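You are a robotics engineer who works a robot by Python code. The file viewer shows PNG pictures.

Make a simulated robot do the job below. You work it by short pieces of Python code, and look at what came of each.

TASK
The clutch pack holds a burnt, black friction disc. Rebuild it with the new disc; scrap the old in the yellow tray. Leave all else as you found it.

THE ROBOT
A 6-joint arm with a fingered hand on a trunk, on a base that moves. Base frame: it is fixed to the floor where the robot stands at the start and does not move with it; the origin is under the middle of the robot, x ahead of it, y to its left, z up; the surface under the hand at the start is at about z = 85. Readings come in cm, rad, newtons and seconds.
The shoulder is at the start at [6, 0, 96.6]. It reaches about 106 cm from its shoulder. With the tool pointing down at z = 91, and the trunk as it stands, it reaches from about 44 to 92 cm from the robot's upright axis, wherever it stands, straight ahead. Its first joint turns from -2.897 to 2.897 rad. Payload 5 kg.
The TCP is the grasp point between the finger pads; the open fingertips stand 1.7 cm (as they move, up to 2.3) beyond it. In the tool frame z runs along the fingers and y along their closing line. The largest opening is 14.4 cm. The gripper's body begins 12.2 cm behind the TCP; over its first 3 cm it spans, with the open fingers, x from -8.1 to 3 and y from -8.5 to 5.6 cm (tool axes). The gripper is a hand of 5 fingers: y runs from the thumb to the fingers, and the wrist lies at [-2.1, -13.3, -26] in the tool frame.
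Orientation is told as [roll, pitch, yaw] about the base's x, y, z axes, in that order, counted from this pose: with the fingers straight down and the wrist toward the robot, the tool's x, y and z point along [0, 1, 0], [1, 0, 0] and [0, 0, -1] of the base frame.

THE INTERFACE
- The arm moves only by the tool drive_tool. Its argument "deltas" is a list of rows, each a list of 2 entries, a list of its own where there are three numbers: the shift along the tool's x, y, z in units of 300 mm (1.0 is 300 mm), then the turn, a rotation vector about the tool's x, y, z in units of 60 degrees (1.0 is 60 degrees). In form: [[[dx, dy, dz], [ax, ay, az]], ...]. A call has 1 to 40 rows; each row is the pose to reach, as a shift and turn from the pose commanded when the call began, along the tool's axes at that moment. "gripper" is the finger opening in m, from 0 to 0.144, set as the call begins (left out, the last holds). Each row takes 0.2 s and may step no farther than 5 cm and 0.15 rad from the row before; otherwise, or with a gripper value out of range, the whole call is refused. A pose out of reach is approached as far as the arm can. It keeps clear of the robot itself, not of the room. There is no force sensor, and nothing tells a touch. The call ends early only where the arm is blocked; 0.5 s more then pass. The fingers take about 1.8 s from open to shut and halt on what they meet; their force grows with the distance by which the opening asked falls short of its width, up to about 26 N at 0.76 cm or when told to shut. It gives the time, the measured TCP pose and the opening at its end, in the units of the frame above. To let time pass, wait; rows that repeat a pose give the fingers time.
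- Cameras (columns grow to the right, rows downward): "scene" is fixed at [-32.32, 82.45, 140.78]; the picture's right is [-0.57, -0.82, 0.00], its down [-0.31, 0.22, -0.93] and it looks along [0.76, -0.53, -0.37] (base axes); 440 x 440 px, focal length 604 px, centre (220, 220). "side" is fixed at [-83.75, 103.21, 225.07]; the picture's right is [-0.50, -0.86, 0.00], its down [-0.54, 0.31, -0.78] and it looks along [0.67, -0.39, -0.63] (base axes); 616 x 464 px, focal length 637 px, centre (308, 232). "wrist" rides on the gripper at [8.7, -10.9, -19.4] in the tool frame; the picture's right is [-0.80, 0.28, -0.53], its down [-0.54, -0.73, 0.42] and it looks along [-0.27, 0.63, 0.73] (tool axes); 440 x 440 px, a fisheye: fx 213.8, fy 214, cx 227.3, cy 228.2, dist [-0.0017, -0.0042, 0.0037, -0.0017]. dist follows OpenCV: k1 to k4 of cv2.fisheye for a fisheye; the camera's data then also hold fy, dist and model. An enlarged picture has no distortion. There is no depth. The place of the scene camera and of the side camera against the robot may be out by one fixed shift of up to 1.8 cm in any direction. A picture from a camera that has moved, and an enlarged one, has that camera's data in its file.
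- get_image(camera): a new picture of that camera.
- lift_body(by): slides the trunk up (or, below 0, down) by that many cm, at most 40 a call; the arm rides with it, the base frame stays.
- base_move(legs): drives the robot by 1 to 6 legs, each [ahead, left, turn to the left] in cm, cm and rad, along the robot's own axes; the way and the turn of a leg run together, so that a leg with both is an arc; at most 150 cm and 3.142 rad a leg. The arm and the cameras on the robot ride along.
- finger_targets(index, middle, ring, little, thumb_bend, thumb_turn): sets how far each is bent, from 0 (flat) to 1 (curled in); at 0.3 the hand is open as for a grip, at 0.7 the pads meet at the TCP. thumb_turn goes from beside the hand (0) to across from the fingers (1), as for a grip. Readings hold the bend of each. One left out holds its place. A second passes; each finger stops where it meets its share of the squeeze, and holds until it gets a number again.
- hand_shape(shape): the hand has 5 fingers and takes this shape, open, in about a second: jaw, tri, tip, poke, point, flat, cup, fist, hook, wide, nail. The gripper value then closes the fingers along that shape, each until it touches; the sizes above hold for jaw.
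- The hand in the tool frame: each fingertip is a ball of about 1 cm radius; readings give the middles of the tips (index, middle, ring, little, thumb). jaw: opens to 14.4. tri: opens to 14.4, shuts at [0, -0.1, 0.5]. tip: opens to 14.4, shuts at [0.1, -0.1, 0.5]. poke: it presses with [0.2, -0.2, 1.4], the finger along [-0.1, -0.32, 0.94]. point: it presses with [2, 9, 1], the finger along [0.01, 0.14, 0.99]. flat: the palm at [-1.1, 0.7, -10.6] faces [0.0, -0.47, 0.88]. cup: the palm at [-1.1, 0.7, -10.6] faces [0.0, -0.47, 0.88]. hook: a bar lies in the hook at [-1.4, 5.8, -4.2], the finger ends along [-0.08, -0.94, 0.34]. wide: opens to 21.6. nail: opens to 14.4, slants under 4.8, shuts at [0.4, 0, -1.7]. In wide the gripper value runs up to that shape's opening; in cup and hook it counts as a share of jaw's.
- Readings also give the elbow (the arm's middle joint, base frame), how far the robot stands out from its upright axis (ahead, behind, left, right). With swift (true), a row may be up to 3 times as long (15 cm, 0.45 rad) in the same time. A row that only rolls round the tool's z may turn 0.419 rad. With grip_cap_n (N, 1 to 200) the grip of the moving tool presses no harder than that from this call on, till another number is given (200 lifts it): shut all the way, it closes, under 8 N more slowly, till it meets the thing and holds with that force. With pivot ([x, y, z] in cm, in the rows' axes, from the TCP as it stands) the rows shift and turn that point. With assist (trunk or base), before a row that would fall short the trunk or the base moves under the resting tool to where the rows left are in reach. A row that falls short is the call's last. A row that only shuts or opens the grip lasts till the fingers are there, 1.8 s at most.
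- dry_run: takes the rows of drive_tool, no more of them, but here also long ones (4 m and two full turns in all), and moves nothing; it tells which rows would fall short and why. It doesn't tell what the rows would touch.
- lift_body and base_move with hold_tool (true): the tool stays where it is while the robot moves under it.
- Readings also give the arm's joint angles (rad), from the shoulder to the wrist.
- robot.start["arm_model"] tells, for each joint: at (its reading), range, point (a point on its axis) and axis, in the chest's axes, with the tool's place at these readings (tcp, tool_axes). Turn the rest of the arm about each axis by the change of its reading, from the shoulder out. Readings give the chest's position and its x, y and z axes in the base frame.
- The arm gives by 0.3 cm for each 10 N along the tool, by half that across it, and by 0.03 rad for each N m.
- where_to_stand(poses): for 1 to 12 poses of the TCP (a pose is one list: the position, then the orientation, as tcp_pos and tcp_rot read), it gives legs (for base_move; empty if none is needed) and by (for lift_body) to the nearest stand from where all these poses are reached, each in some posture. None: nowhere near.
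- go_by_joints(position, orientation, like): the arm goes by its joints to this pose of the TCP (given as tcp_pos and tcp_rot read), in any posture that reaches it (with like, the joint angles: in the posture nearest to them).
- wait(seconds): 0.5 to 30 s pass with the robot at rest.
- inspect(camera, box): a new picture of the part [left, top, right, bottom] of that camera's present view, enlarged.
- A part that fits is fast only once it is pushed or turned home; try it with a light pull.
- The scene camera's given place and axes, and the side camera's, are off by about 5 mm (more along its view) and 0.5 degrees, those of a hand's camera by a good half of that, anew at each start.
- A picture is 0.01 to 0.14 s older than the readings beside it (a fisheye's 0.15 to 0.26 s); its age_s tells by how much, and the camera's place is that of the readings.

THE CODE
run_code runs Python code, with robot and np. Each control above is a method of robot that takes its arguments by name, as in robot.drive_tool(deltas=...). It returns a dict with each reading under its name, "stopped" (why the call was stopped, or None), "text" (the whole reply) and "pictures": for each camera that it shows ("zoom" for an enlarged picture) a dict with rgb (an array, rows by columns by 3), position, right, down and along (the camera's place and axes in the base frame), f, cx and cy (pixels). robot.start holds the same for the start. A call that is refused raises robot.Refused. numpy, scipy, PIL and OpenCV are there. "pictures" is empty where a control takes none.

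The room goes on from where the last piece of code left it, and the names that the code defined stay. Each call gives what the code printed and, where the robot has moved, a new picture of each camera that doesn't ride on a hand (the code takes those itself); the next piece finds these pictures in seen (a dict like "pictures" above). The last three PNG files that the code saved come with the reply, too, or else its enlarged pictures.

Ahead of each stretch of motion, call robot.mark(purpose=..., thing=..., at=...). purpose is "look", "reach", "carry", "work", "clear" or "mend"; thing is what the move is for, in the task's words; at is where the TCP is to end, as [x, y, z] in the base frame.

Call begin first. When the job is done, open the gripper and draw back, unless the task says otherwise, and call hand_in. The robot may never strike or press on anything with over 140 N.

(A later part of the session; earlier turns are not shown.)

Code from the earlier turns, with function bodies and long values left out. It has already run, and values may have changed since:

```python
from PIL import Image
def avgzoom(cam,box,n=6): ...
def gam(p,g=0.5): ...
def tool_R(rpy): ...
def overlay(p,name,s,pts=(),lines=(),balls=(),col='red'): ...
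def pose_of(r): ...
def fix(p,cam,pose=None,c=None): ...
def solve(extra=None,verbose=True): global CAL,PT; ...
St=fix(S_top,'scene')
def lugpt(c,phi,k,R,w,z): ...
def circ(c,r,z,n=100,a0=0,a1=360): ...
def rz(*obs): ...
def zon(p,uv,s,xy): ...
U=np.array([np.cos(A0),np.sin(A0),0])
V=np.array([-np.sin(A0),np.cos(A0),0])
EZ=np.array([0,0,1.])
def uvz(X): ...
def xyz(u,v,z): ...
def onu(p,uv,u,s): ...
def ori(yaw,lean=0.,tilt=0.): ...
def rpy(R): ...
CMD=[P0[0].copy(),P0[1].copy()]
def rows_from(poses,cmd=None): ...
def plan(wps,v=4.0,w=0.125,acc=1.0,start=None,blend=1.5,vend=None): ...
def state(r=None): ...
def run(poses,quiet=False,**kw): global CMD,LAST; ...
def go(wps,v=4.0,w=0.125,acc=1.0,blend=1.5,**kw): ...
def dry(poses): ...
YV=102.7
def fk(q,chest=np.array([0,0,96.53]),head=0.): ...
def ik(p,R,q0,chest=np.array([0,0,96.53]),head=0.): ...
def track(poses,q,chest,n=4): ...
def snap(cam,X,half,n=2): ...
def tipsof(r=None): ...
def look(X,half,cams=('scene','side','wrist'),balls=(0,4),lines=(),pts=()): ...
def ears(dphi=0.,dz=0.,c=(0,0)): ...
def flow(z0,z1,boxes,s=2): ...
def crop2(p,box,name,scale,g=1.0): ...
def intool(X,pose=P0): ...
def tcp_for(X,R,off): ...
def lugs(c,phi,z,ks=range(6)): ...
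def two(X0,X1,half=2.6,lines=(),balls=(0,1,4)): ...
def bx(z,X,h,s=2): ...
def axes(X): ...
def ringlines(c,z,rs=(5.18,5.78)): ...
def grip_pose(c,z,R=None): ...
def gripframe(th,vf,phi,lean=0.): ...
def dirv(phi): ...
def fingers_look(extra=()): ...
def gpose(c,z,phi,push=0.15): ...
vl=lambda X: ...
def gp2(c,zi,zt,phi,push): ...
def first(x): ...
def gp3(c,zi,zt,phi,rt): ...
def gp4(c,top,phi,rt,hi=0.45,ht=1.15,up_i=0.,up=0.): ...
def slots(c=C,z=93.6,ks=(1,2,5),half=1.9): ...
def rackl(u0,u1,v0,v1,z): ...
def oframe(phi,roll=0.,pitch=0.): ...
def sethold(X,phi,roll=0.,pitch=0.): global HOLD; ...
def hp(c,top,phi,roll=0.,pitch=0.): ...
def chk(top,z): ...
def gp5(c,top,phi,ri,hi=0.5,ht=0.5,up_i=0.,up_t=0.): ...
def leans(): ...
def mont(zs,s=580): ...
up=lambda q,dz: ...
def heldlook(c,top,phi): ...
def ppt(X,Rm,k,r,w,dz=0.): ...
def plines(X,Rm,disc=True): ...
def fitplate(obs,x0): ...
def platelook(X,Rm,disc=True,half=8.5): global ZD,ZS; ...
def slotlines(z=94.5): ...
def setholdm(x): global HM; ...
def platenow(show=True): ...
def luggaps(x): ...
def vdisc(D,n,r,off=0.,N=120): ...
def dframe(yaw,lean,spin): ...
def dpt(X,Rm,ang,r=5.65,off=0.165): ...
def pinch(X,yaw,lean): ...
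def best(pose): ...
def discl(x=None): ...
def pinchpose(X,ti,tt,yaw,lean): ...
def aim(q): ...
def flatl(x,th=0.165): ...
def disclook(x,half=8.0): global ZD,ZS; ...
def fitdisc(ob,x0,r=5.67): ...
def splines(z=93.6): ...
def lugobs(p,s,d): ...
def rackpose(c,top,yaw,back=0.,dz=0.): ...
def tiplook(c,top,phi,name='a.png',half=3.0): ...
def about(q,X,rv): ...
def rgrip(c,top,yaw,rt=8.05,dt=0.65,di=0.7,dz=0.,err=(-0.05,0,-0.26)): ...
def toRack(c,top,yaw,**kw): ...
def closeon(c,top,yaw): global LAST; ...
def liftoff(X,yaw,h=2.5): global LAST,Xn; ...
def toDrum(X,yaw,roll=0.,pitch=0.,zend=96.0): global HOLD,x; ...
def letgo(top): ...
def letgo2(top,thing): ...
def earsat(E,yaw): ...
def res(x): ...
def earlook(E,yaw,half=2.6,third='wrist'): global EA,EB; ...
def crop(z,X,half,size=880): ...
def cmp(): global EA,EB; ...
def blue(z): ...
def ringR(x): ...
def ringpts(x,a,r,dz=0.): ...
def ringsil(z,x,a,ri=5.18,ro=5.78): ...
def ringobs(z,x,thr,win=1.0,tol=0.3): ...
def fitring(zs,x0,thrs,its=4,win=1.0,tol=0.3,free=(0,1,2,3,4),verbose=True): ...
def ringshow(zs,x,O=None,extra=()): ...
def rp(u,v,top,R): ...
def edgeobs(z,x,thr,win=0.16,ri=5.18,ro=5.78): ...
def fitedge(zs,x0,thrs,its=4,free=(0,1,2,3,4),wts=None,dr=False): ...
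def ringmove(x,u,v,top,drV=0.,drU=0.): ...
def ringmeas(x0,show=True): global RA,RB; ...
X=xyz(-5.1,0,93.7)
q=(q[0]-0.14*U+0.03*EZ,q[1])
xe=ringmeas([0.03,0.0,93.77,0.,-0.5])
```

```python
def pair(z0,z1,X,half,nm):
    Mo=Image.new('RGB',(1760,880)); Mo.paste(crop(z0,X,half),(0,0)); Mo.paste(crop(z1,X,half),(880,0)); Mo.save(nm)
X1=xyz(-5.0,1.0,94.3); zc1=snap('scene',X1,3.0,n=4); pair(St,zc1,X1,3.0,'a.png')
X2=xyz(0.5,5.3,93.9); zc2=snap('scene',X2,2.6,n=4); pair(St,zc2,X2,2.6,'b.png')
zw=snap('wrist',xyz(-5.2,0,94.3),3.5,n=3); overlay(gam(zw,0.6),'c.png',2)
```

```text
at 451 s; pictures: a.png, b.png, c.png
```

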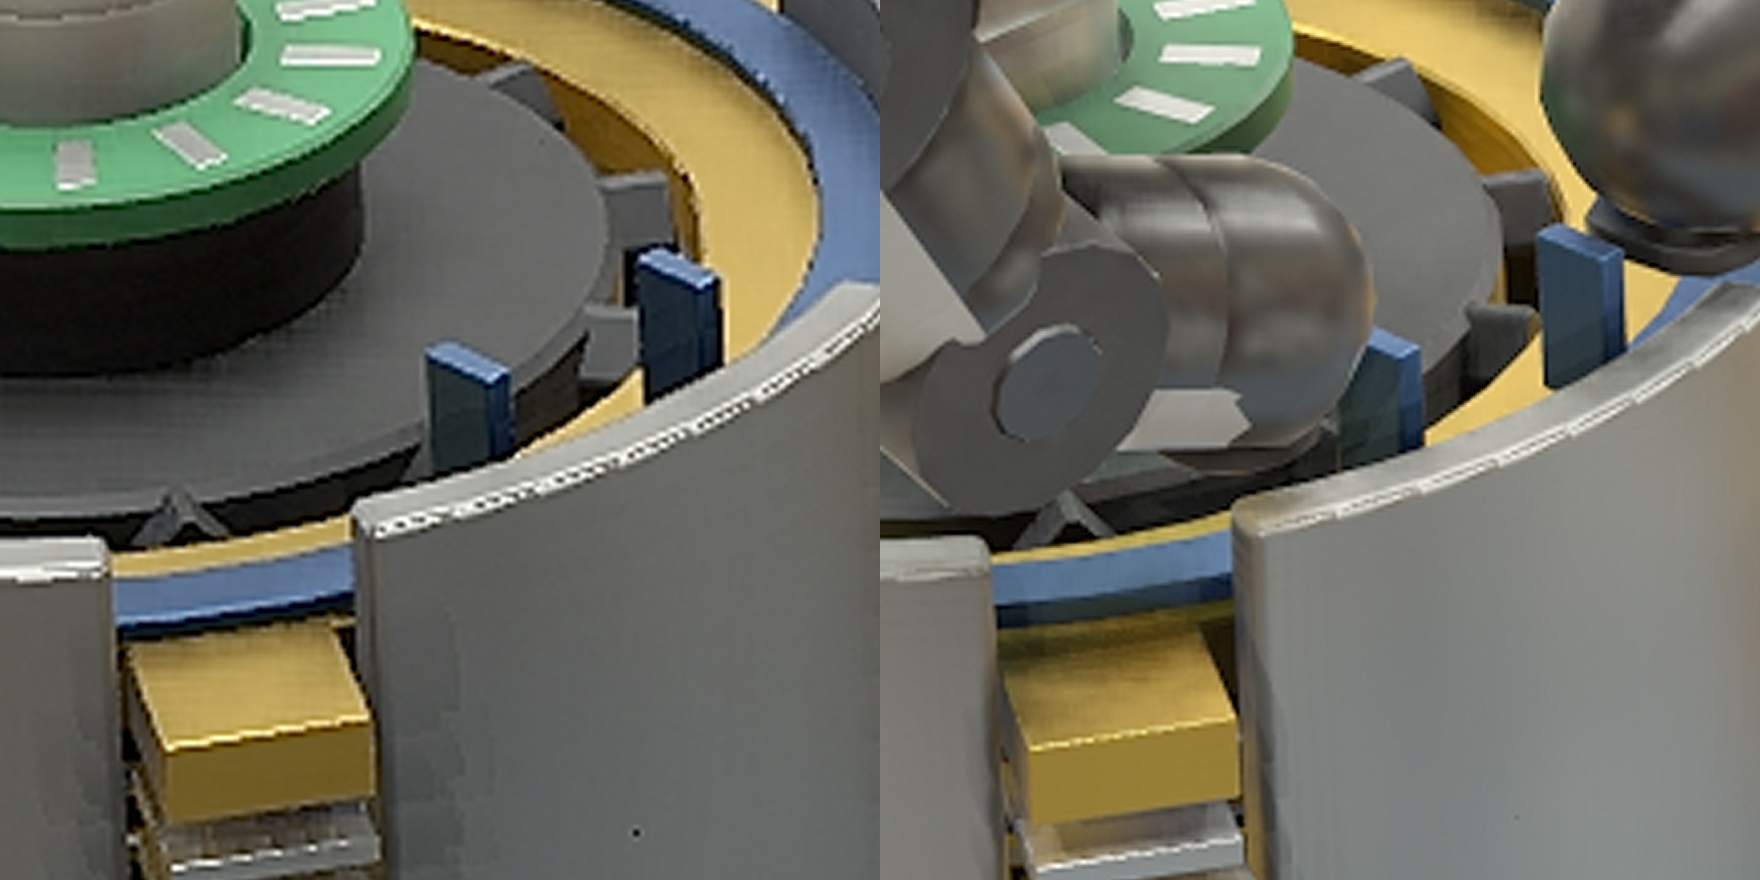

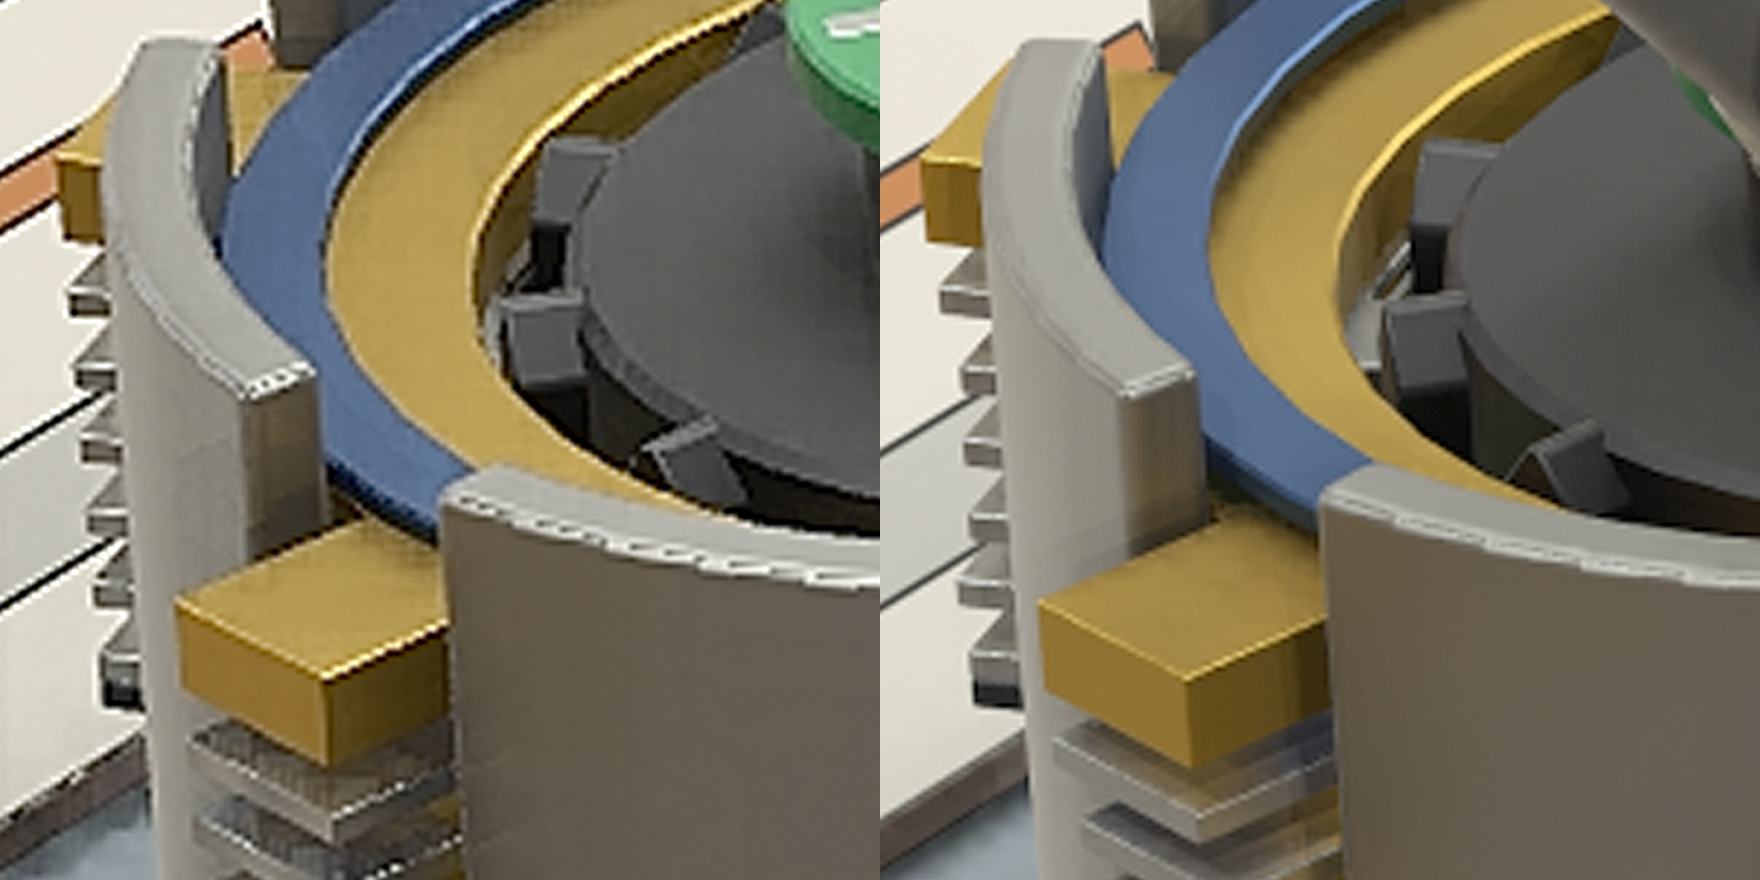

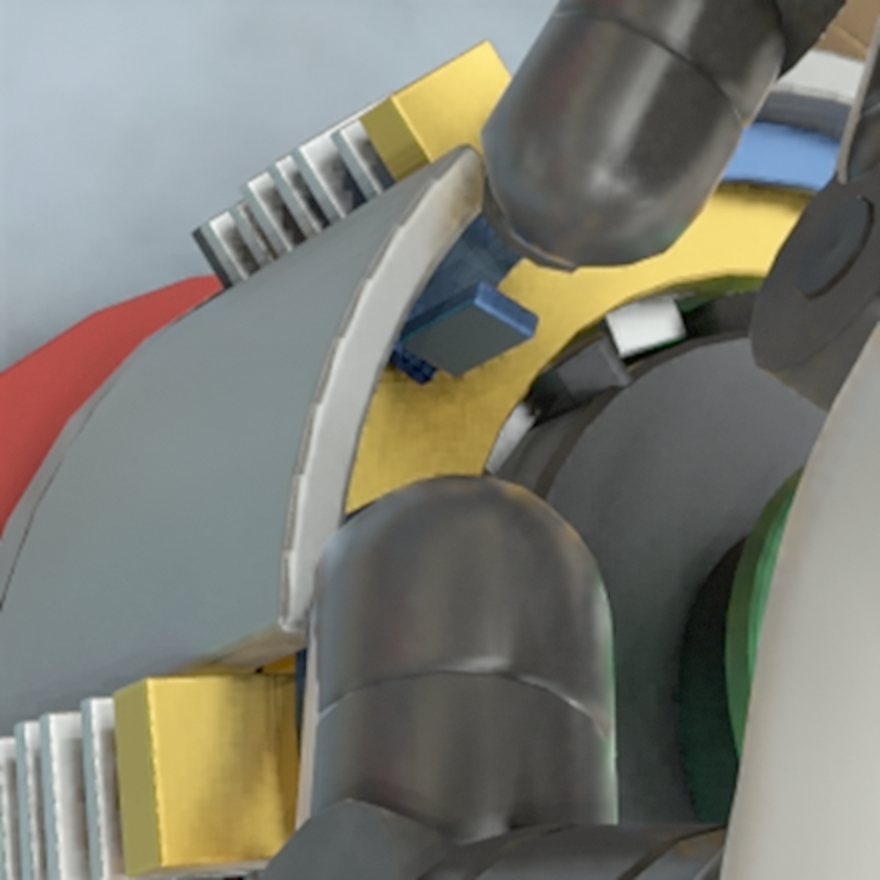

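```python
robot.mark(purpose='work',thing='snap ring: press home, then light pull',at=xyz(-4.78,0.17,94.25).tolist())
q=(CMD[0]+0.08*EZ,CMD[1])
r=run([q]*2,gripper=0.0,grip_cap_n=7)
r=run([q]*2,gripper=0.0,grip_cap_n=12)
xe=ringmeas([0.03,-0.03,93.85,-0.3,-0.1],show=False)
zc1=snap('scene',X1,3.0,n=3); zs1=snap('side',xyz(-5.2,0,94.6),3.2,n=3); zw=snap('wrist',xyz(-5.2,0,94.3),3.5,n=3)
overlay(gam(zc1,0.6),'a.png',2); overlay(gam(zs1,0.6),'b.png',1.6); overlay(gam(zw,0.6),'c.png',2)
```

```text
t 452.6 tcp uvz [-4.75  0.02 94.39] err [-0.06  0.16 -0.01] rot err deg [-0.14  0.06  0.12] w 1.25 stopped None
 tips uvz [[-5.28, 1.59, 96.02], [-3.71, -0.62, 102.29], [-1.43, -0.95, 103.44], [0.12, -0.91, 104.25], [-5.02, -1.92, 96.13]]
 tool [[0.44, 1.62, -1.61], [-1.25, -0.51, -7.88], [-3.55, -0.88, -8.97], [-5.13, -0.87, -9.73], [0.27, -1.9, -1.79]] [0.73, 0.98, 1.0, 1.0, 0.51, 1.0] q [-0.546, 0.253, 0.0, 1.646, 0.346, 1.306, -1.93]
t 453.1 tcp uvz [-4.74  0.01 94.38] err [-0.07  0.16 -0.  ] rot err deg [-0.14  0.06  0.12] w 1.28 stopped None
 tips uvz [[-5.36, 1.55, 95.89], [-3.76, -0.45, 102.74], [-1.37, -0.81, 103.64], [0.2, -0.86, 104.43], [-5.01, -1.93, 96.12]]
 tool [[0.54, 1.58, -1.5], [-1.21, -0.33, -8.34], [-3.61, -0.74, -9.17], [-5.2, -0.81, -9.92], [0.27, -1.9, -1.79]] [0.73, 1.0, 1.0, 1.0, 0.51, 1.0] q [-0.546, 0.255, 0.0, 1.644, 0.346, 1.306, -1.929]
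['scene', 'side'] ring [ 0.02 -0.   93.86 -0.2  -0.32  0.    0.  ] n [83, 79] mad 0.006
at 453 s; pictures: scene, side, a.png, b.png, c.png
```

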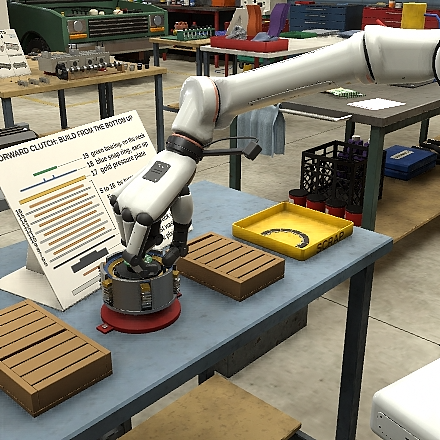

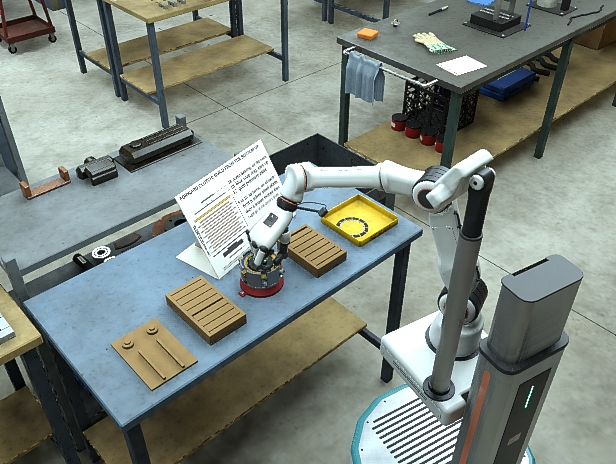

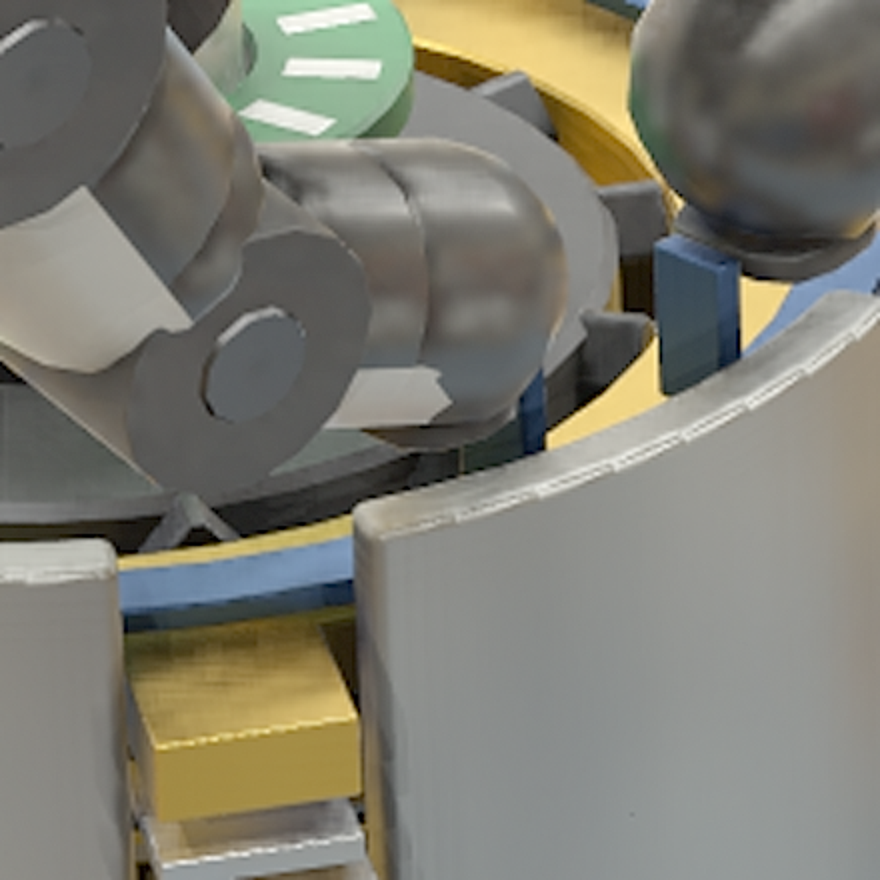

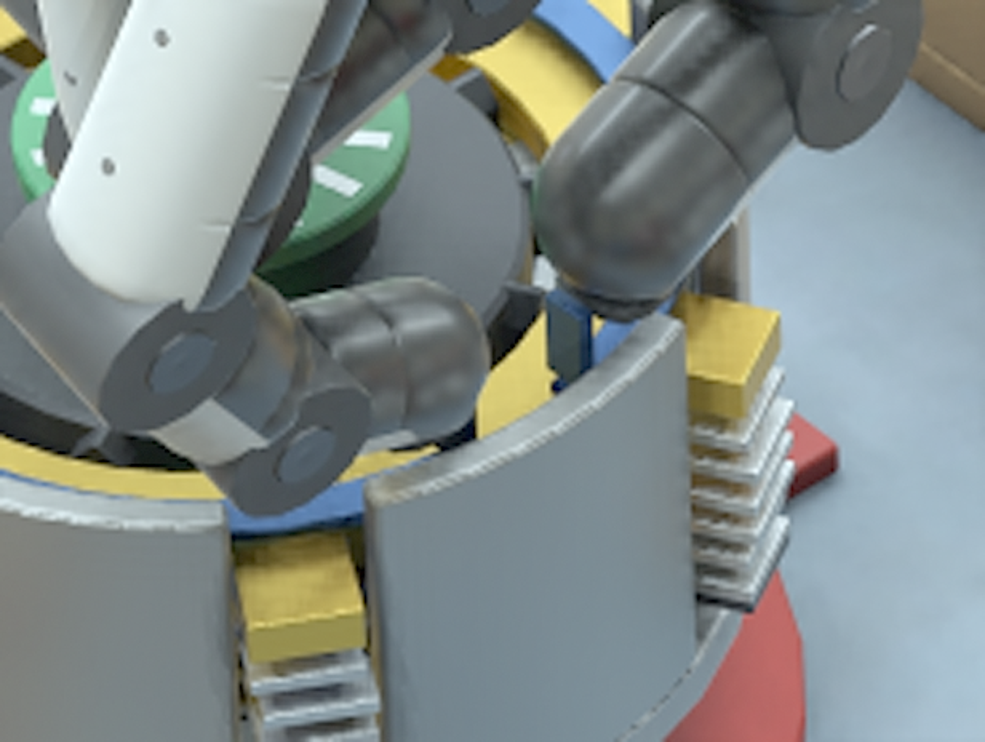

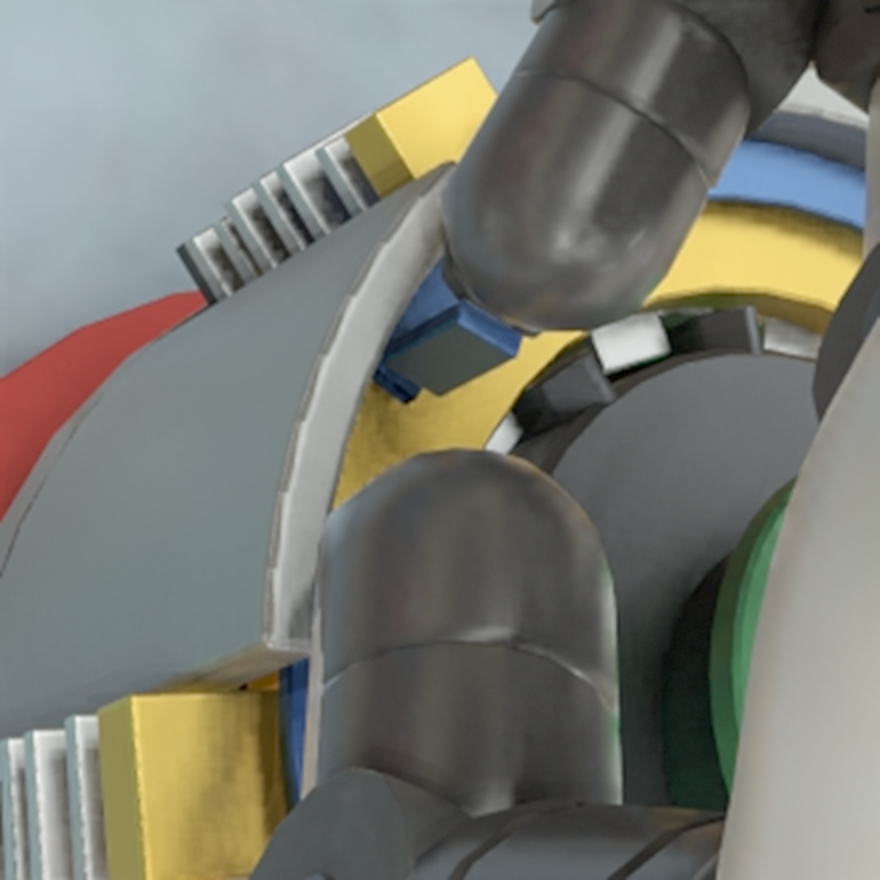

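```python
q0=(CMD[0].copy(),CMD[1].copy())
r=run([(q0[0]-0.03*EZ,q0[1]),(q0[0]-0.06*EZ,q0[1])],gripper=0.0,grip_cap_n=17)
r=run([(q0[0]-0.11*EZ,q0[1]),(q0[0]-0.16*EZ,q0[1])],gripper=0.0,grip_cap_n=21)
xe=ringmeas([0.03,-0.01,93.8,-0.3,-0.5],show=False)
def earpics():
    global zc1,zs1,zw
    zc1=snap('scene',X1,3.0,n=3); zs1=snap('side',xyz(-5.2,0,94.6),3.2,n=3); zw=snap('wrist',xyz(-5.2,0,94.3),3.5,n=3)
    overlay(gam(zc1,0.6),'a.png',2); overlay(gam(zs1,0.6),'b.png',1.6); overlay(gam(zw,0.6),'c.png',2)
earpics()
```

```text
t 453.7 tcp uvz [-4.86  0.09 94.4 ] err [ 0.05  0.08 -0.08] rot err deg [-0.14  0.06  0.12] w 1.2 stopped None
 tips uvz [[-5.39, 1.67, 96.0], [-3.86, -0.34, 102.78], [-1.55, -0.59, 103.7], [0.07, -0.78, 104.45], [-5.17, -1.88, 96.07]]
 tool [[0.44, 1.62, -1.58], [-1.23, -0.3, -8.36], [-3.56, -0.59, -9.21], [-5.2, -0.81, -9.92], [0.31, -1.93, -1.72]] [0.73, 1.0, 1.0, 1.0, 0.51, 1.0] q [-0.548, 0.255, 0.0, 1.646, 0.346, 1.302, -1.927]
t 454.2 tcp uvz [-4.95  0.12 94.3 ] err [ 0.14  0.05 -0.08] rot err deg [-0.14  0.06  0.12] w 1.19 stopped None
 tips uvz [[-5.48, 1.7, 95.9], [-3.95, -0.31, 102.68], [-1.64, -0.56, 103.6], [-0.01, -0.75, 104.35], [-5.26, -1.85, 95.97]]
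 tool [[0.44, 1.62, -1.58], [-1.23, -0.3, -8.36], [-3.56, -0.59, -9.21], [-5.2, -0.81, -9.92], [0.31, -1.93, -1.72]] [0.73, 1.0, 1.0, 1.0, 0.51, 1.0] q [-0.548, 0.255, 0.0, 1.646, 0.347, 1.3, -1.929]
['scene', 'side'] ring [ 0.06 -0.01 93.86 -0.13 -2.    0.    0.  ] n [78, 79] mad 0.008
at 454 s; pictures: scene, side, a.png, b.png, c.png
```

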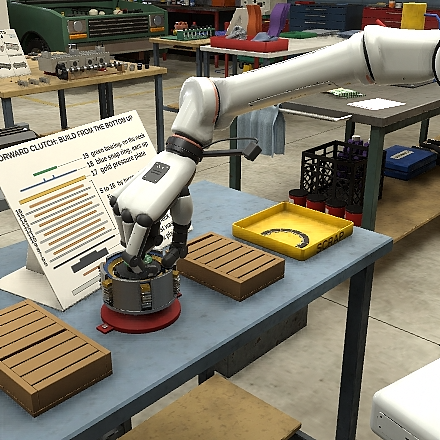

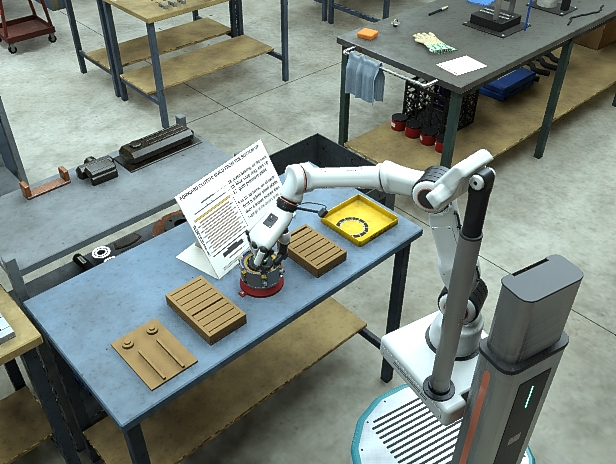

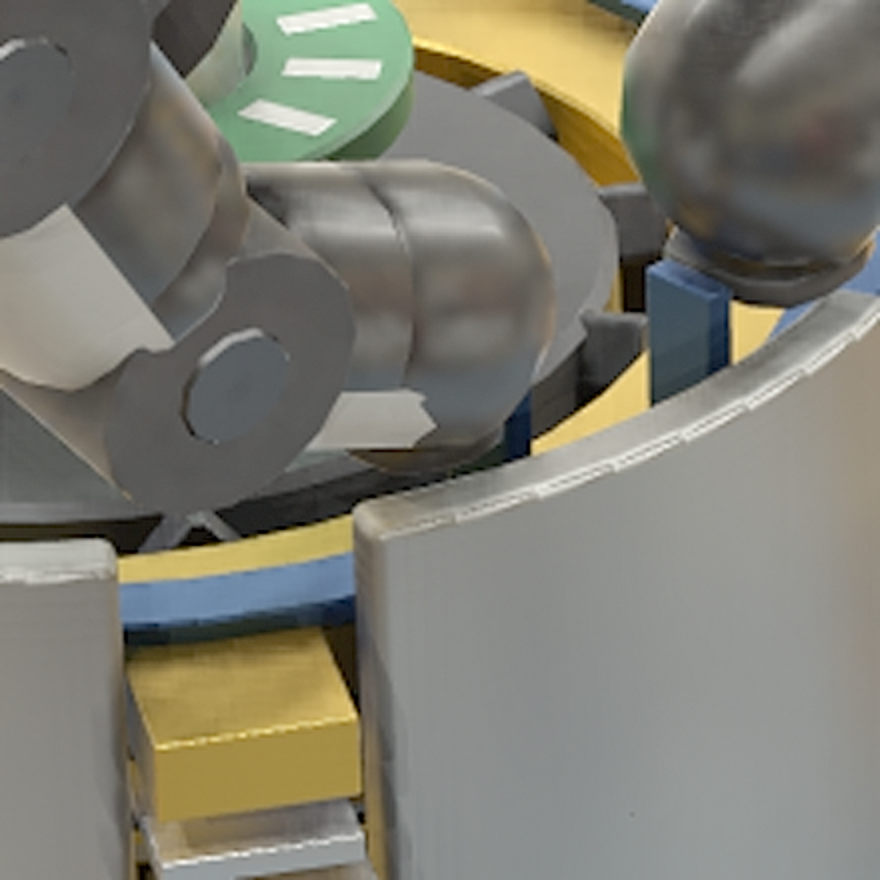

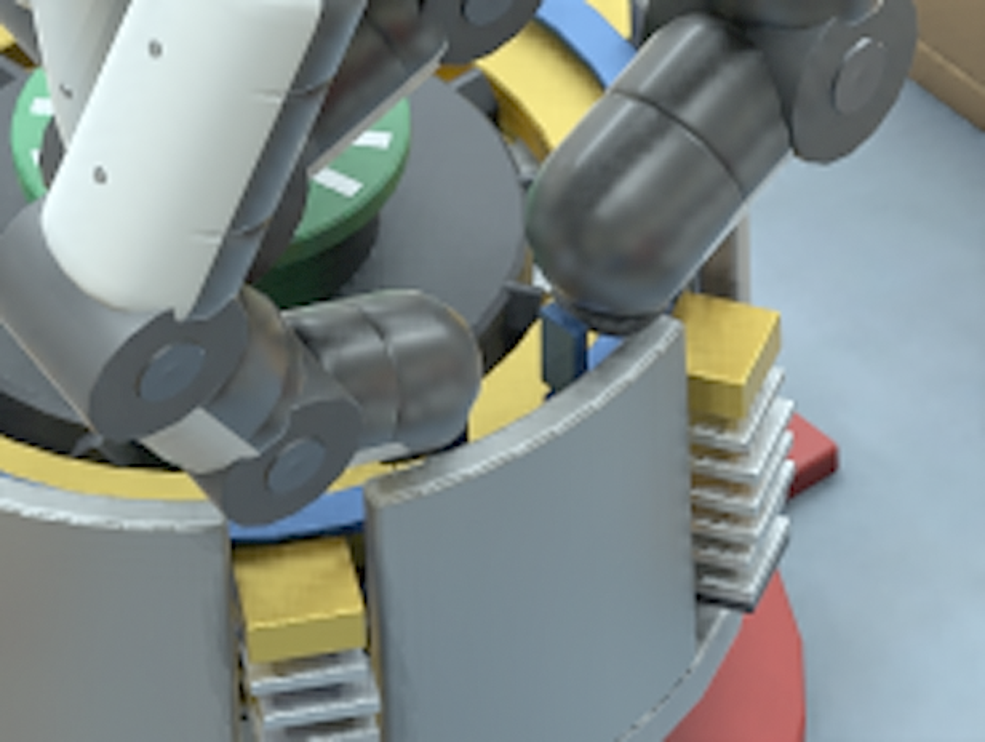

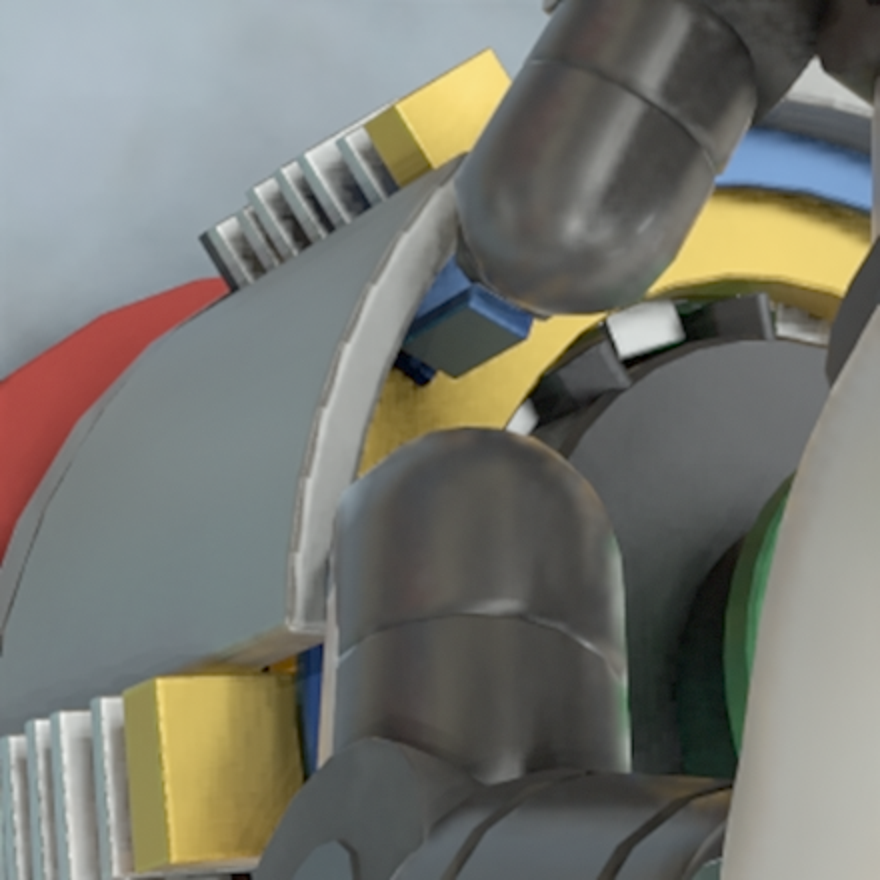

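```python
robot.mark(purpose='reach',thing='snap ring: both sides, to press it home',at=xyz(0,0,95.3).tolist())
q0=(CMD[0].copy(),CMD[1].copy())
r=run([(q0[0]+0.05*EZ,q0[1]),(q0[0]+0.12*EZ,q0[1])],gripper=0.022,quiet=True)
RP=ori(YV,0,0)
P=plan([(q0[0]+4.0*EZ,q0[1]),(xyz(-3.0,0,101.0),RP),(xyz(0.2,0,100.6),RP)],2.0,0.1,0.6,blend=0.8)
k=[i for i,q in enumerate(P) if q[0][2]>98.5][0]; print(k,len(P))
run(P[:k+1],quiet=True); r=run(P[k+1:],gripper=0.078)
xe=ringmeas([0.03,-0.01,93.85,-0.3,-0.1])
```

```text
4 9
t 459.3 tcp uvz [  0.01   0.04 100.85] err [ 0.19 -0.04 -0.25] rot err deg [-0.34 -0.29  0.08] w 7.78 stopped None
 tips uvz [[-0.0, 4.91, 100.2], [1.3, -0.54, 107.62], [3.56, -0.99, 108.73], [5.19, -1.12, 109.7], [-0.04, -4.99, 100.3]]
 tool [[0.01, 4.87, 0.68], [-1.25, -0.54, -6.78], [-3.51, -0.98, -7.9], [-5.13, -1.11, -8.88], [0.05, -5.03, 0.52]] [0.48, 0.93, 0.95, 0.96, 0.49, 1.0] q [-0.52, 0.379, 0.0, 1.316, 0.197, 1.538, -1.855]
['scene', 'side'] ring [ 0.02  0.01 93.88 -0.22 -0.14  0.    0.  ] n [128, 140] mad 0.009
at 459 s; pictures: scene, side, a.png, b.png
```

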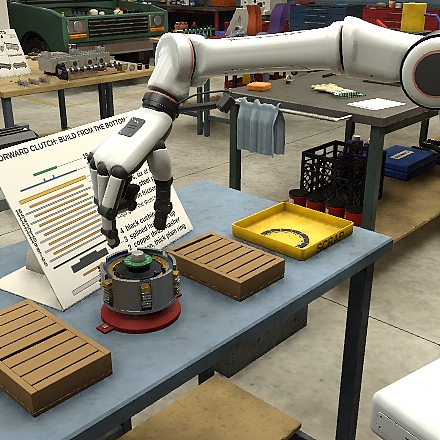

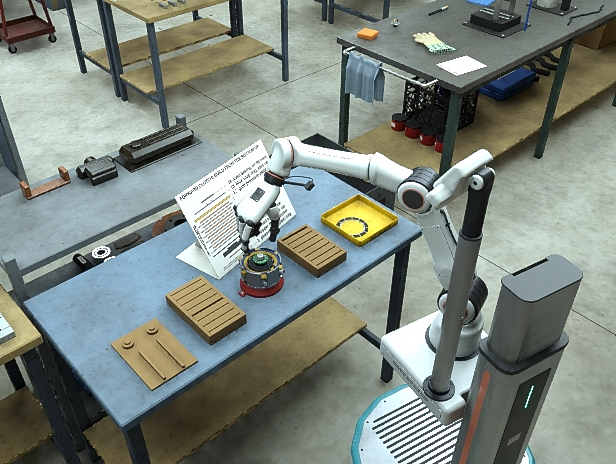

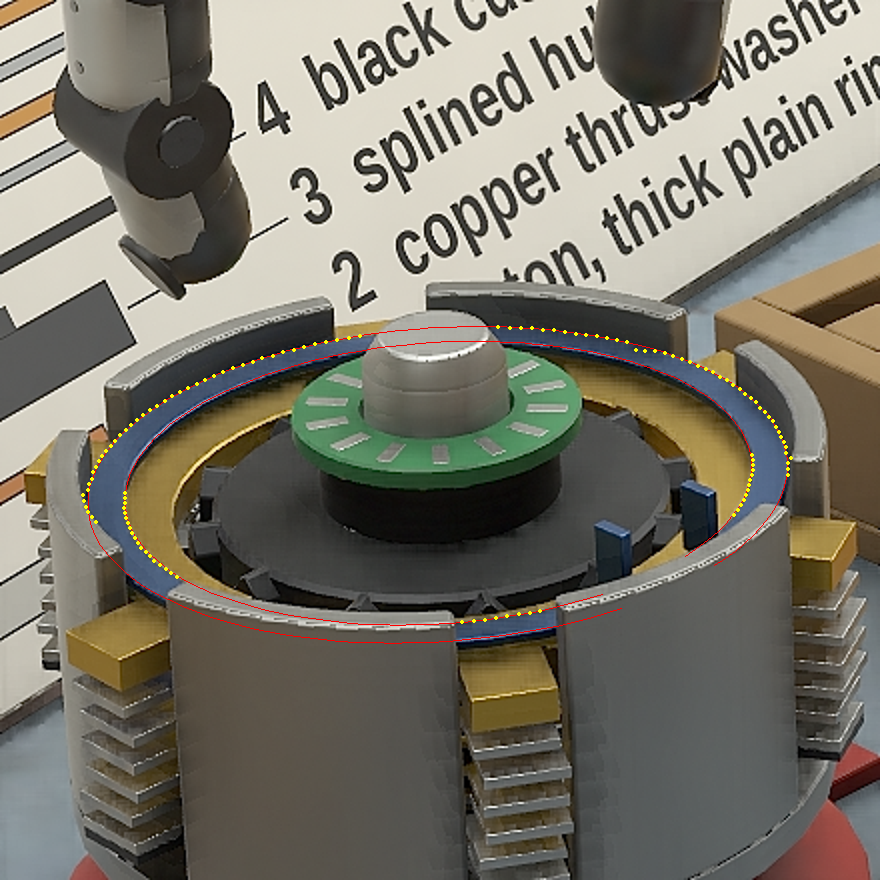

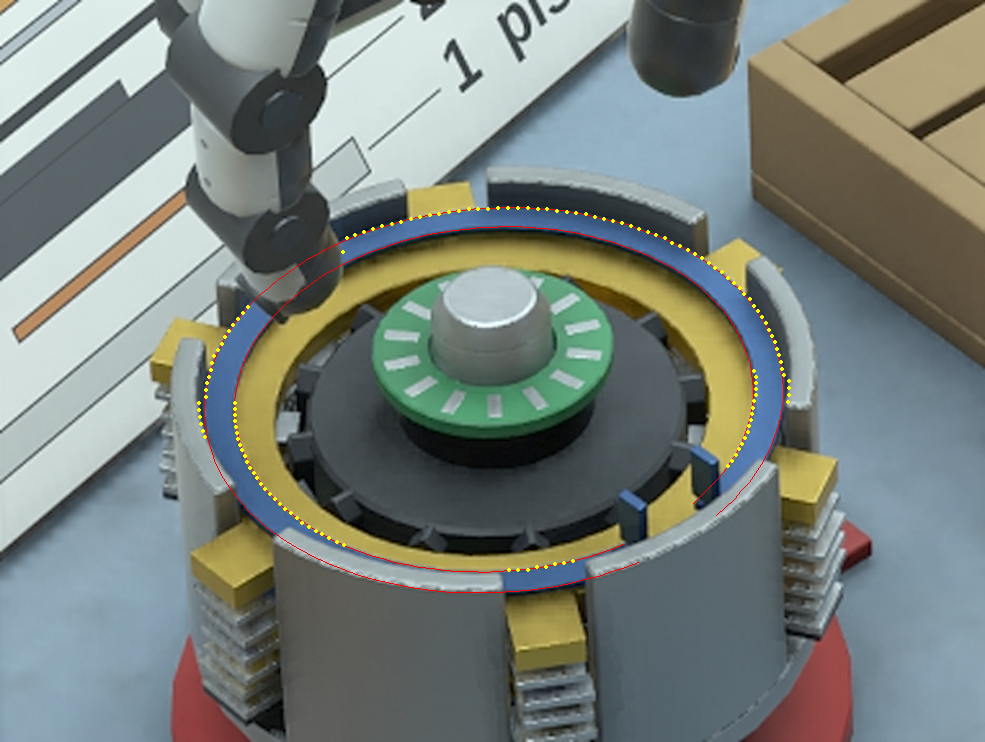

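```python
RP2=about((np.zeros(3),RP),np.zeros(3),np.radians(1.0)*U)[1]
r=go([(xyz(0.12,0.03,95.55),RP2)],v=1.5,acc=0.4)
Z_=look(xyz(0,0,95),7.5)
```

```text
t 461.1 tcp uvz [-0.01  0.09 95.72] err [ 0.13 -0.06 -0.17] rot err deg [-0.09 -0.12  0.02] w 7.79 stopped None
 tips uvz [[-0.02, 4.98, 95.13], [1.26, -0.57, 102.49], [3.52, -1.03, 103.59], [5.14, -1.18, 104.57], [-0.05, -4.92, 95.1]]
 tool [[0.01, 4.87, 0.68], [-1.25, -0.54, -6.78], [-3.51, -0.98, -7.9], [-5.13, -1.11, -8.88], [0.05, -5.03, 0.52]] [0.48, 0.93, 0.95, 0.96, 0.49, 1.0] q [-0.515, 0.391, 0.0, 1.426, 0.284, 1.417, -1.899]
at 461 s; pictures: scene, side, a.png, b.png, c.png
```

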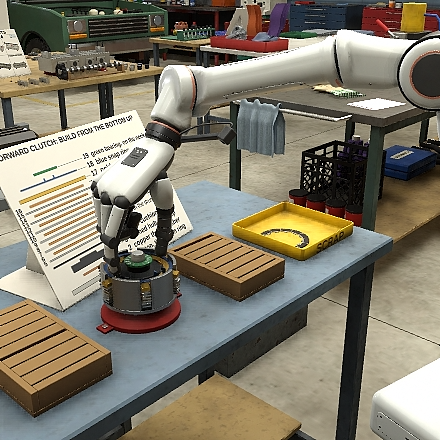

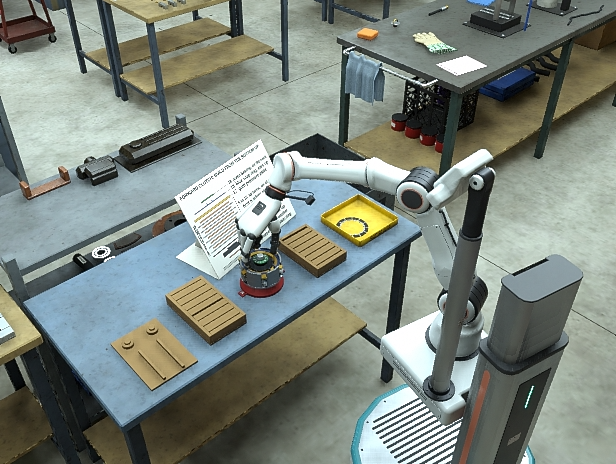

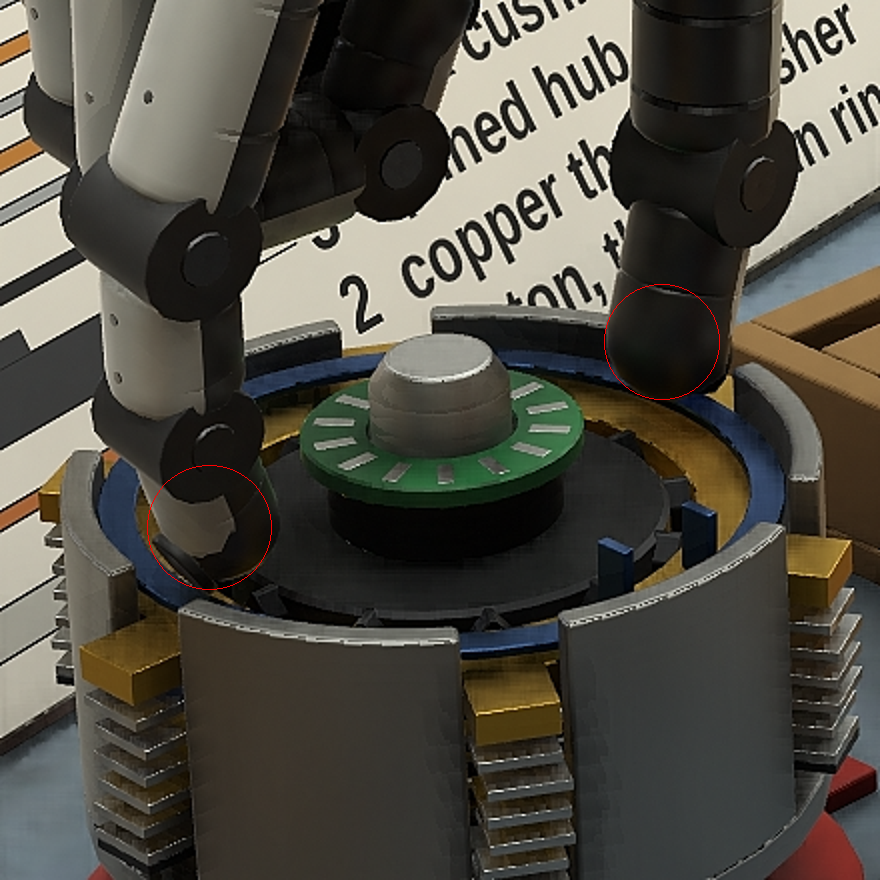

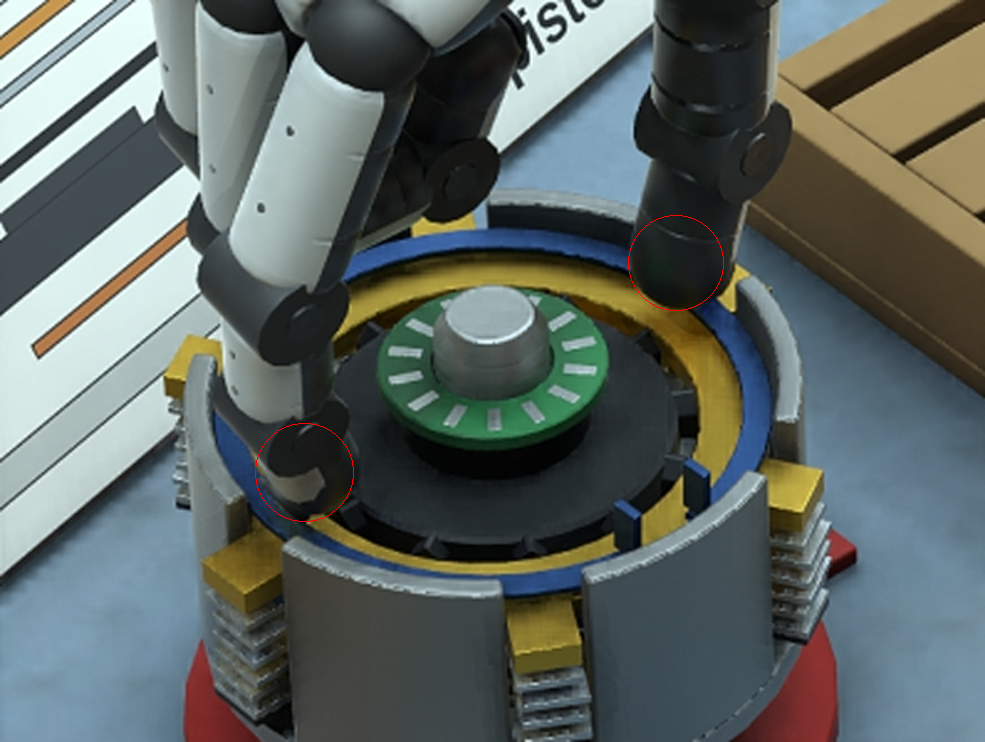

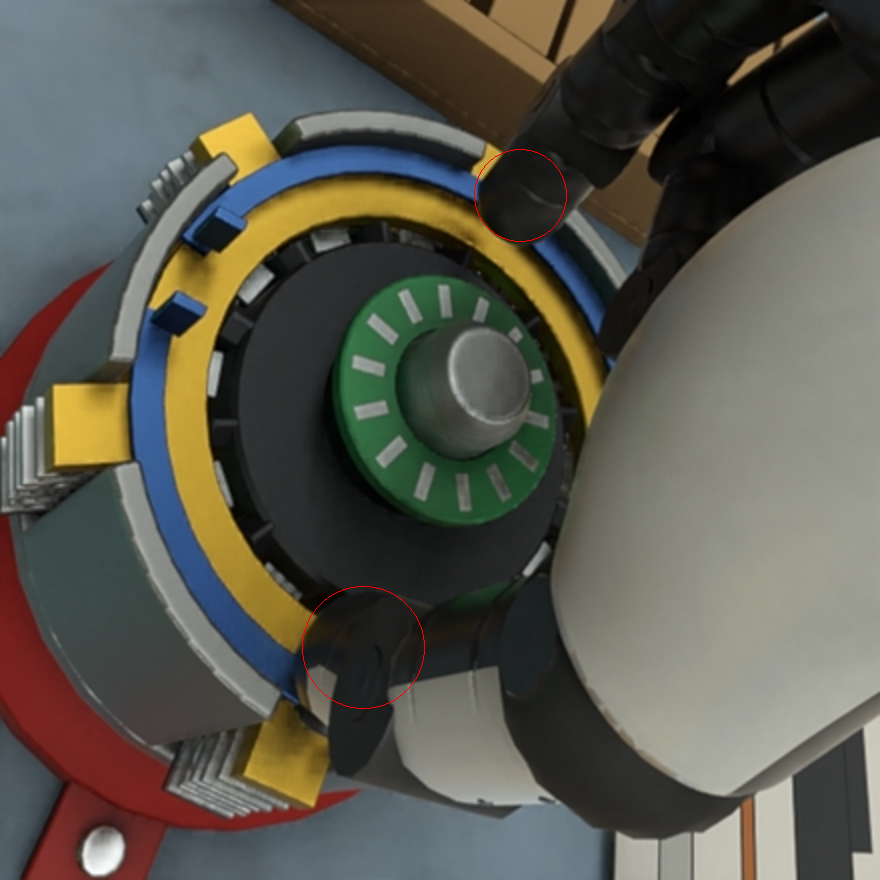

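```python
Xi=xyz(0,5.2,94.3); Xt=xyz(0,-5.2,94.3)
def tippics():
    global TI,TT
    TI=[snap(c,Xi,h,n=3) for c,h in (('scene',2.2),('side',3.2),('wrist',2.5))]
    TT=[snap(c,Xt,h,n=3) for c,h in (('scene',2.2),('side',3.2),('wrist',2.5))]
    for Zs,X,nm in ((TI,Xi,'a.png'),(TT,Xt,'b.png')):
        Mo=Image.new('RGB',(1800,600))
        for j,z in enumerate(Zs): Mo.paste(crop(gam(z,0.75),X,2.0,600),(600*j,0))
        Mo.save(nm)
tippics()
```

```text
at 461 s; pictures: a.png, b.png
```

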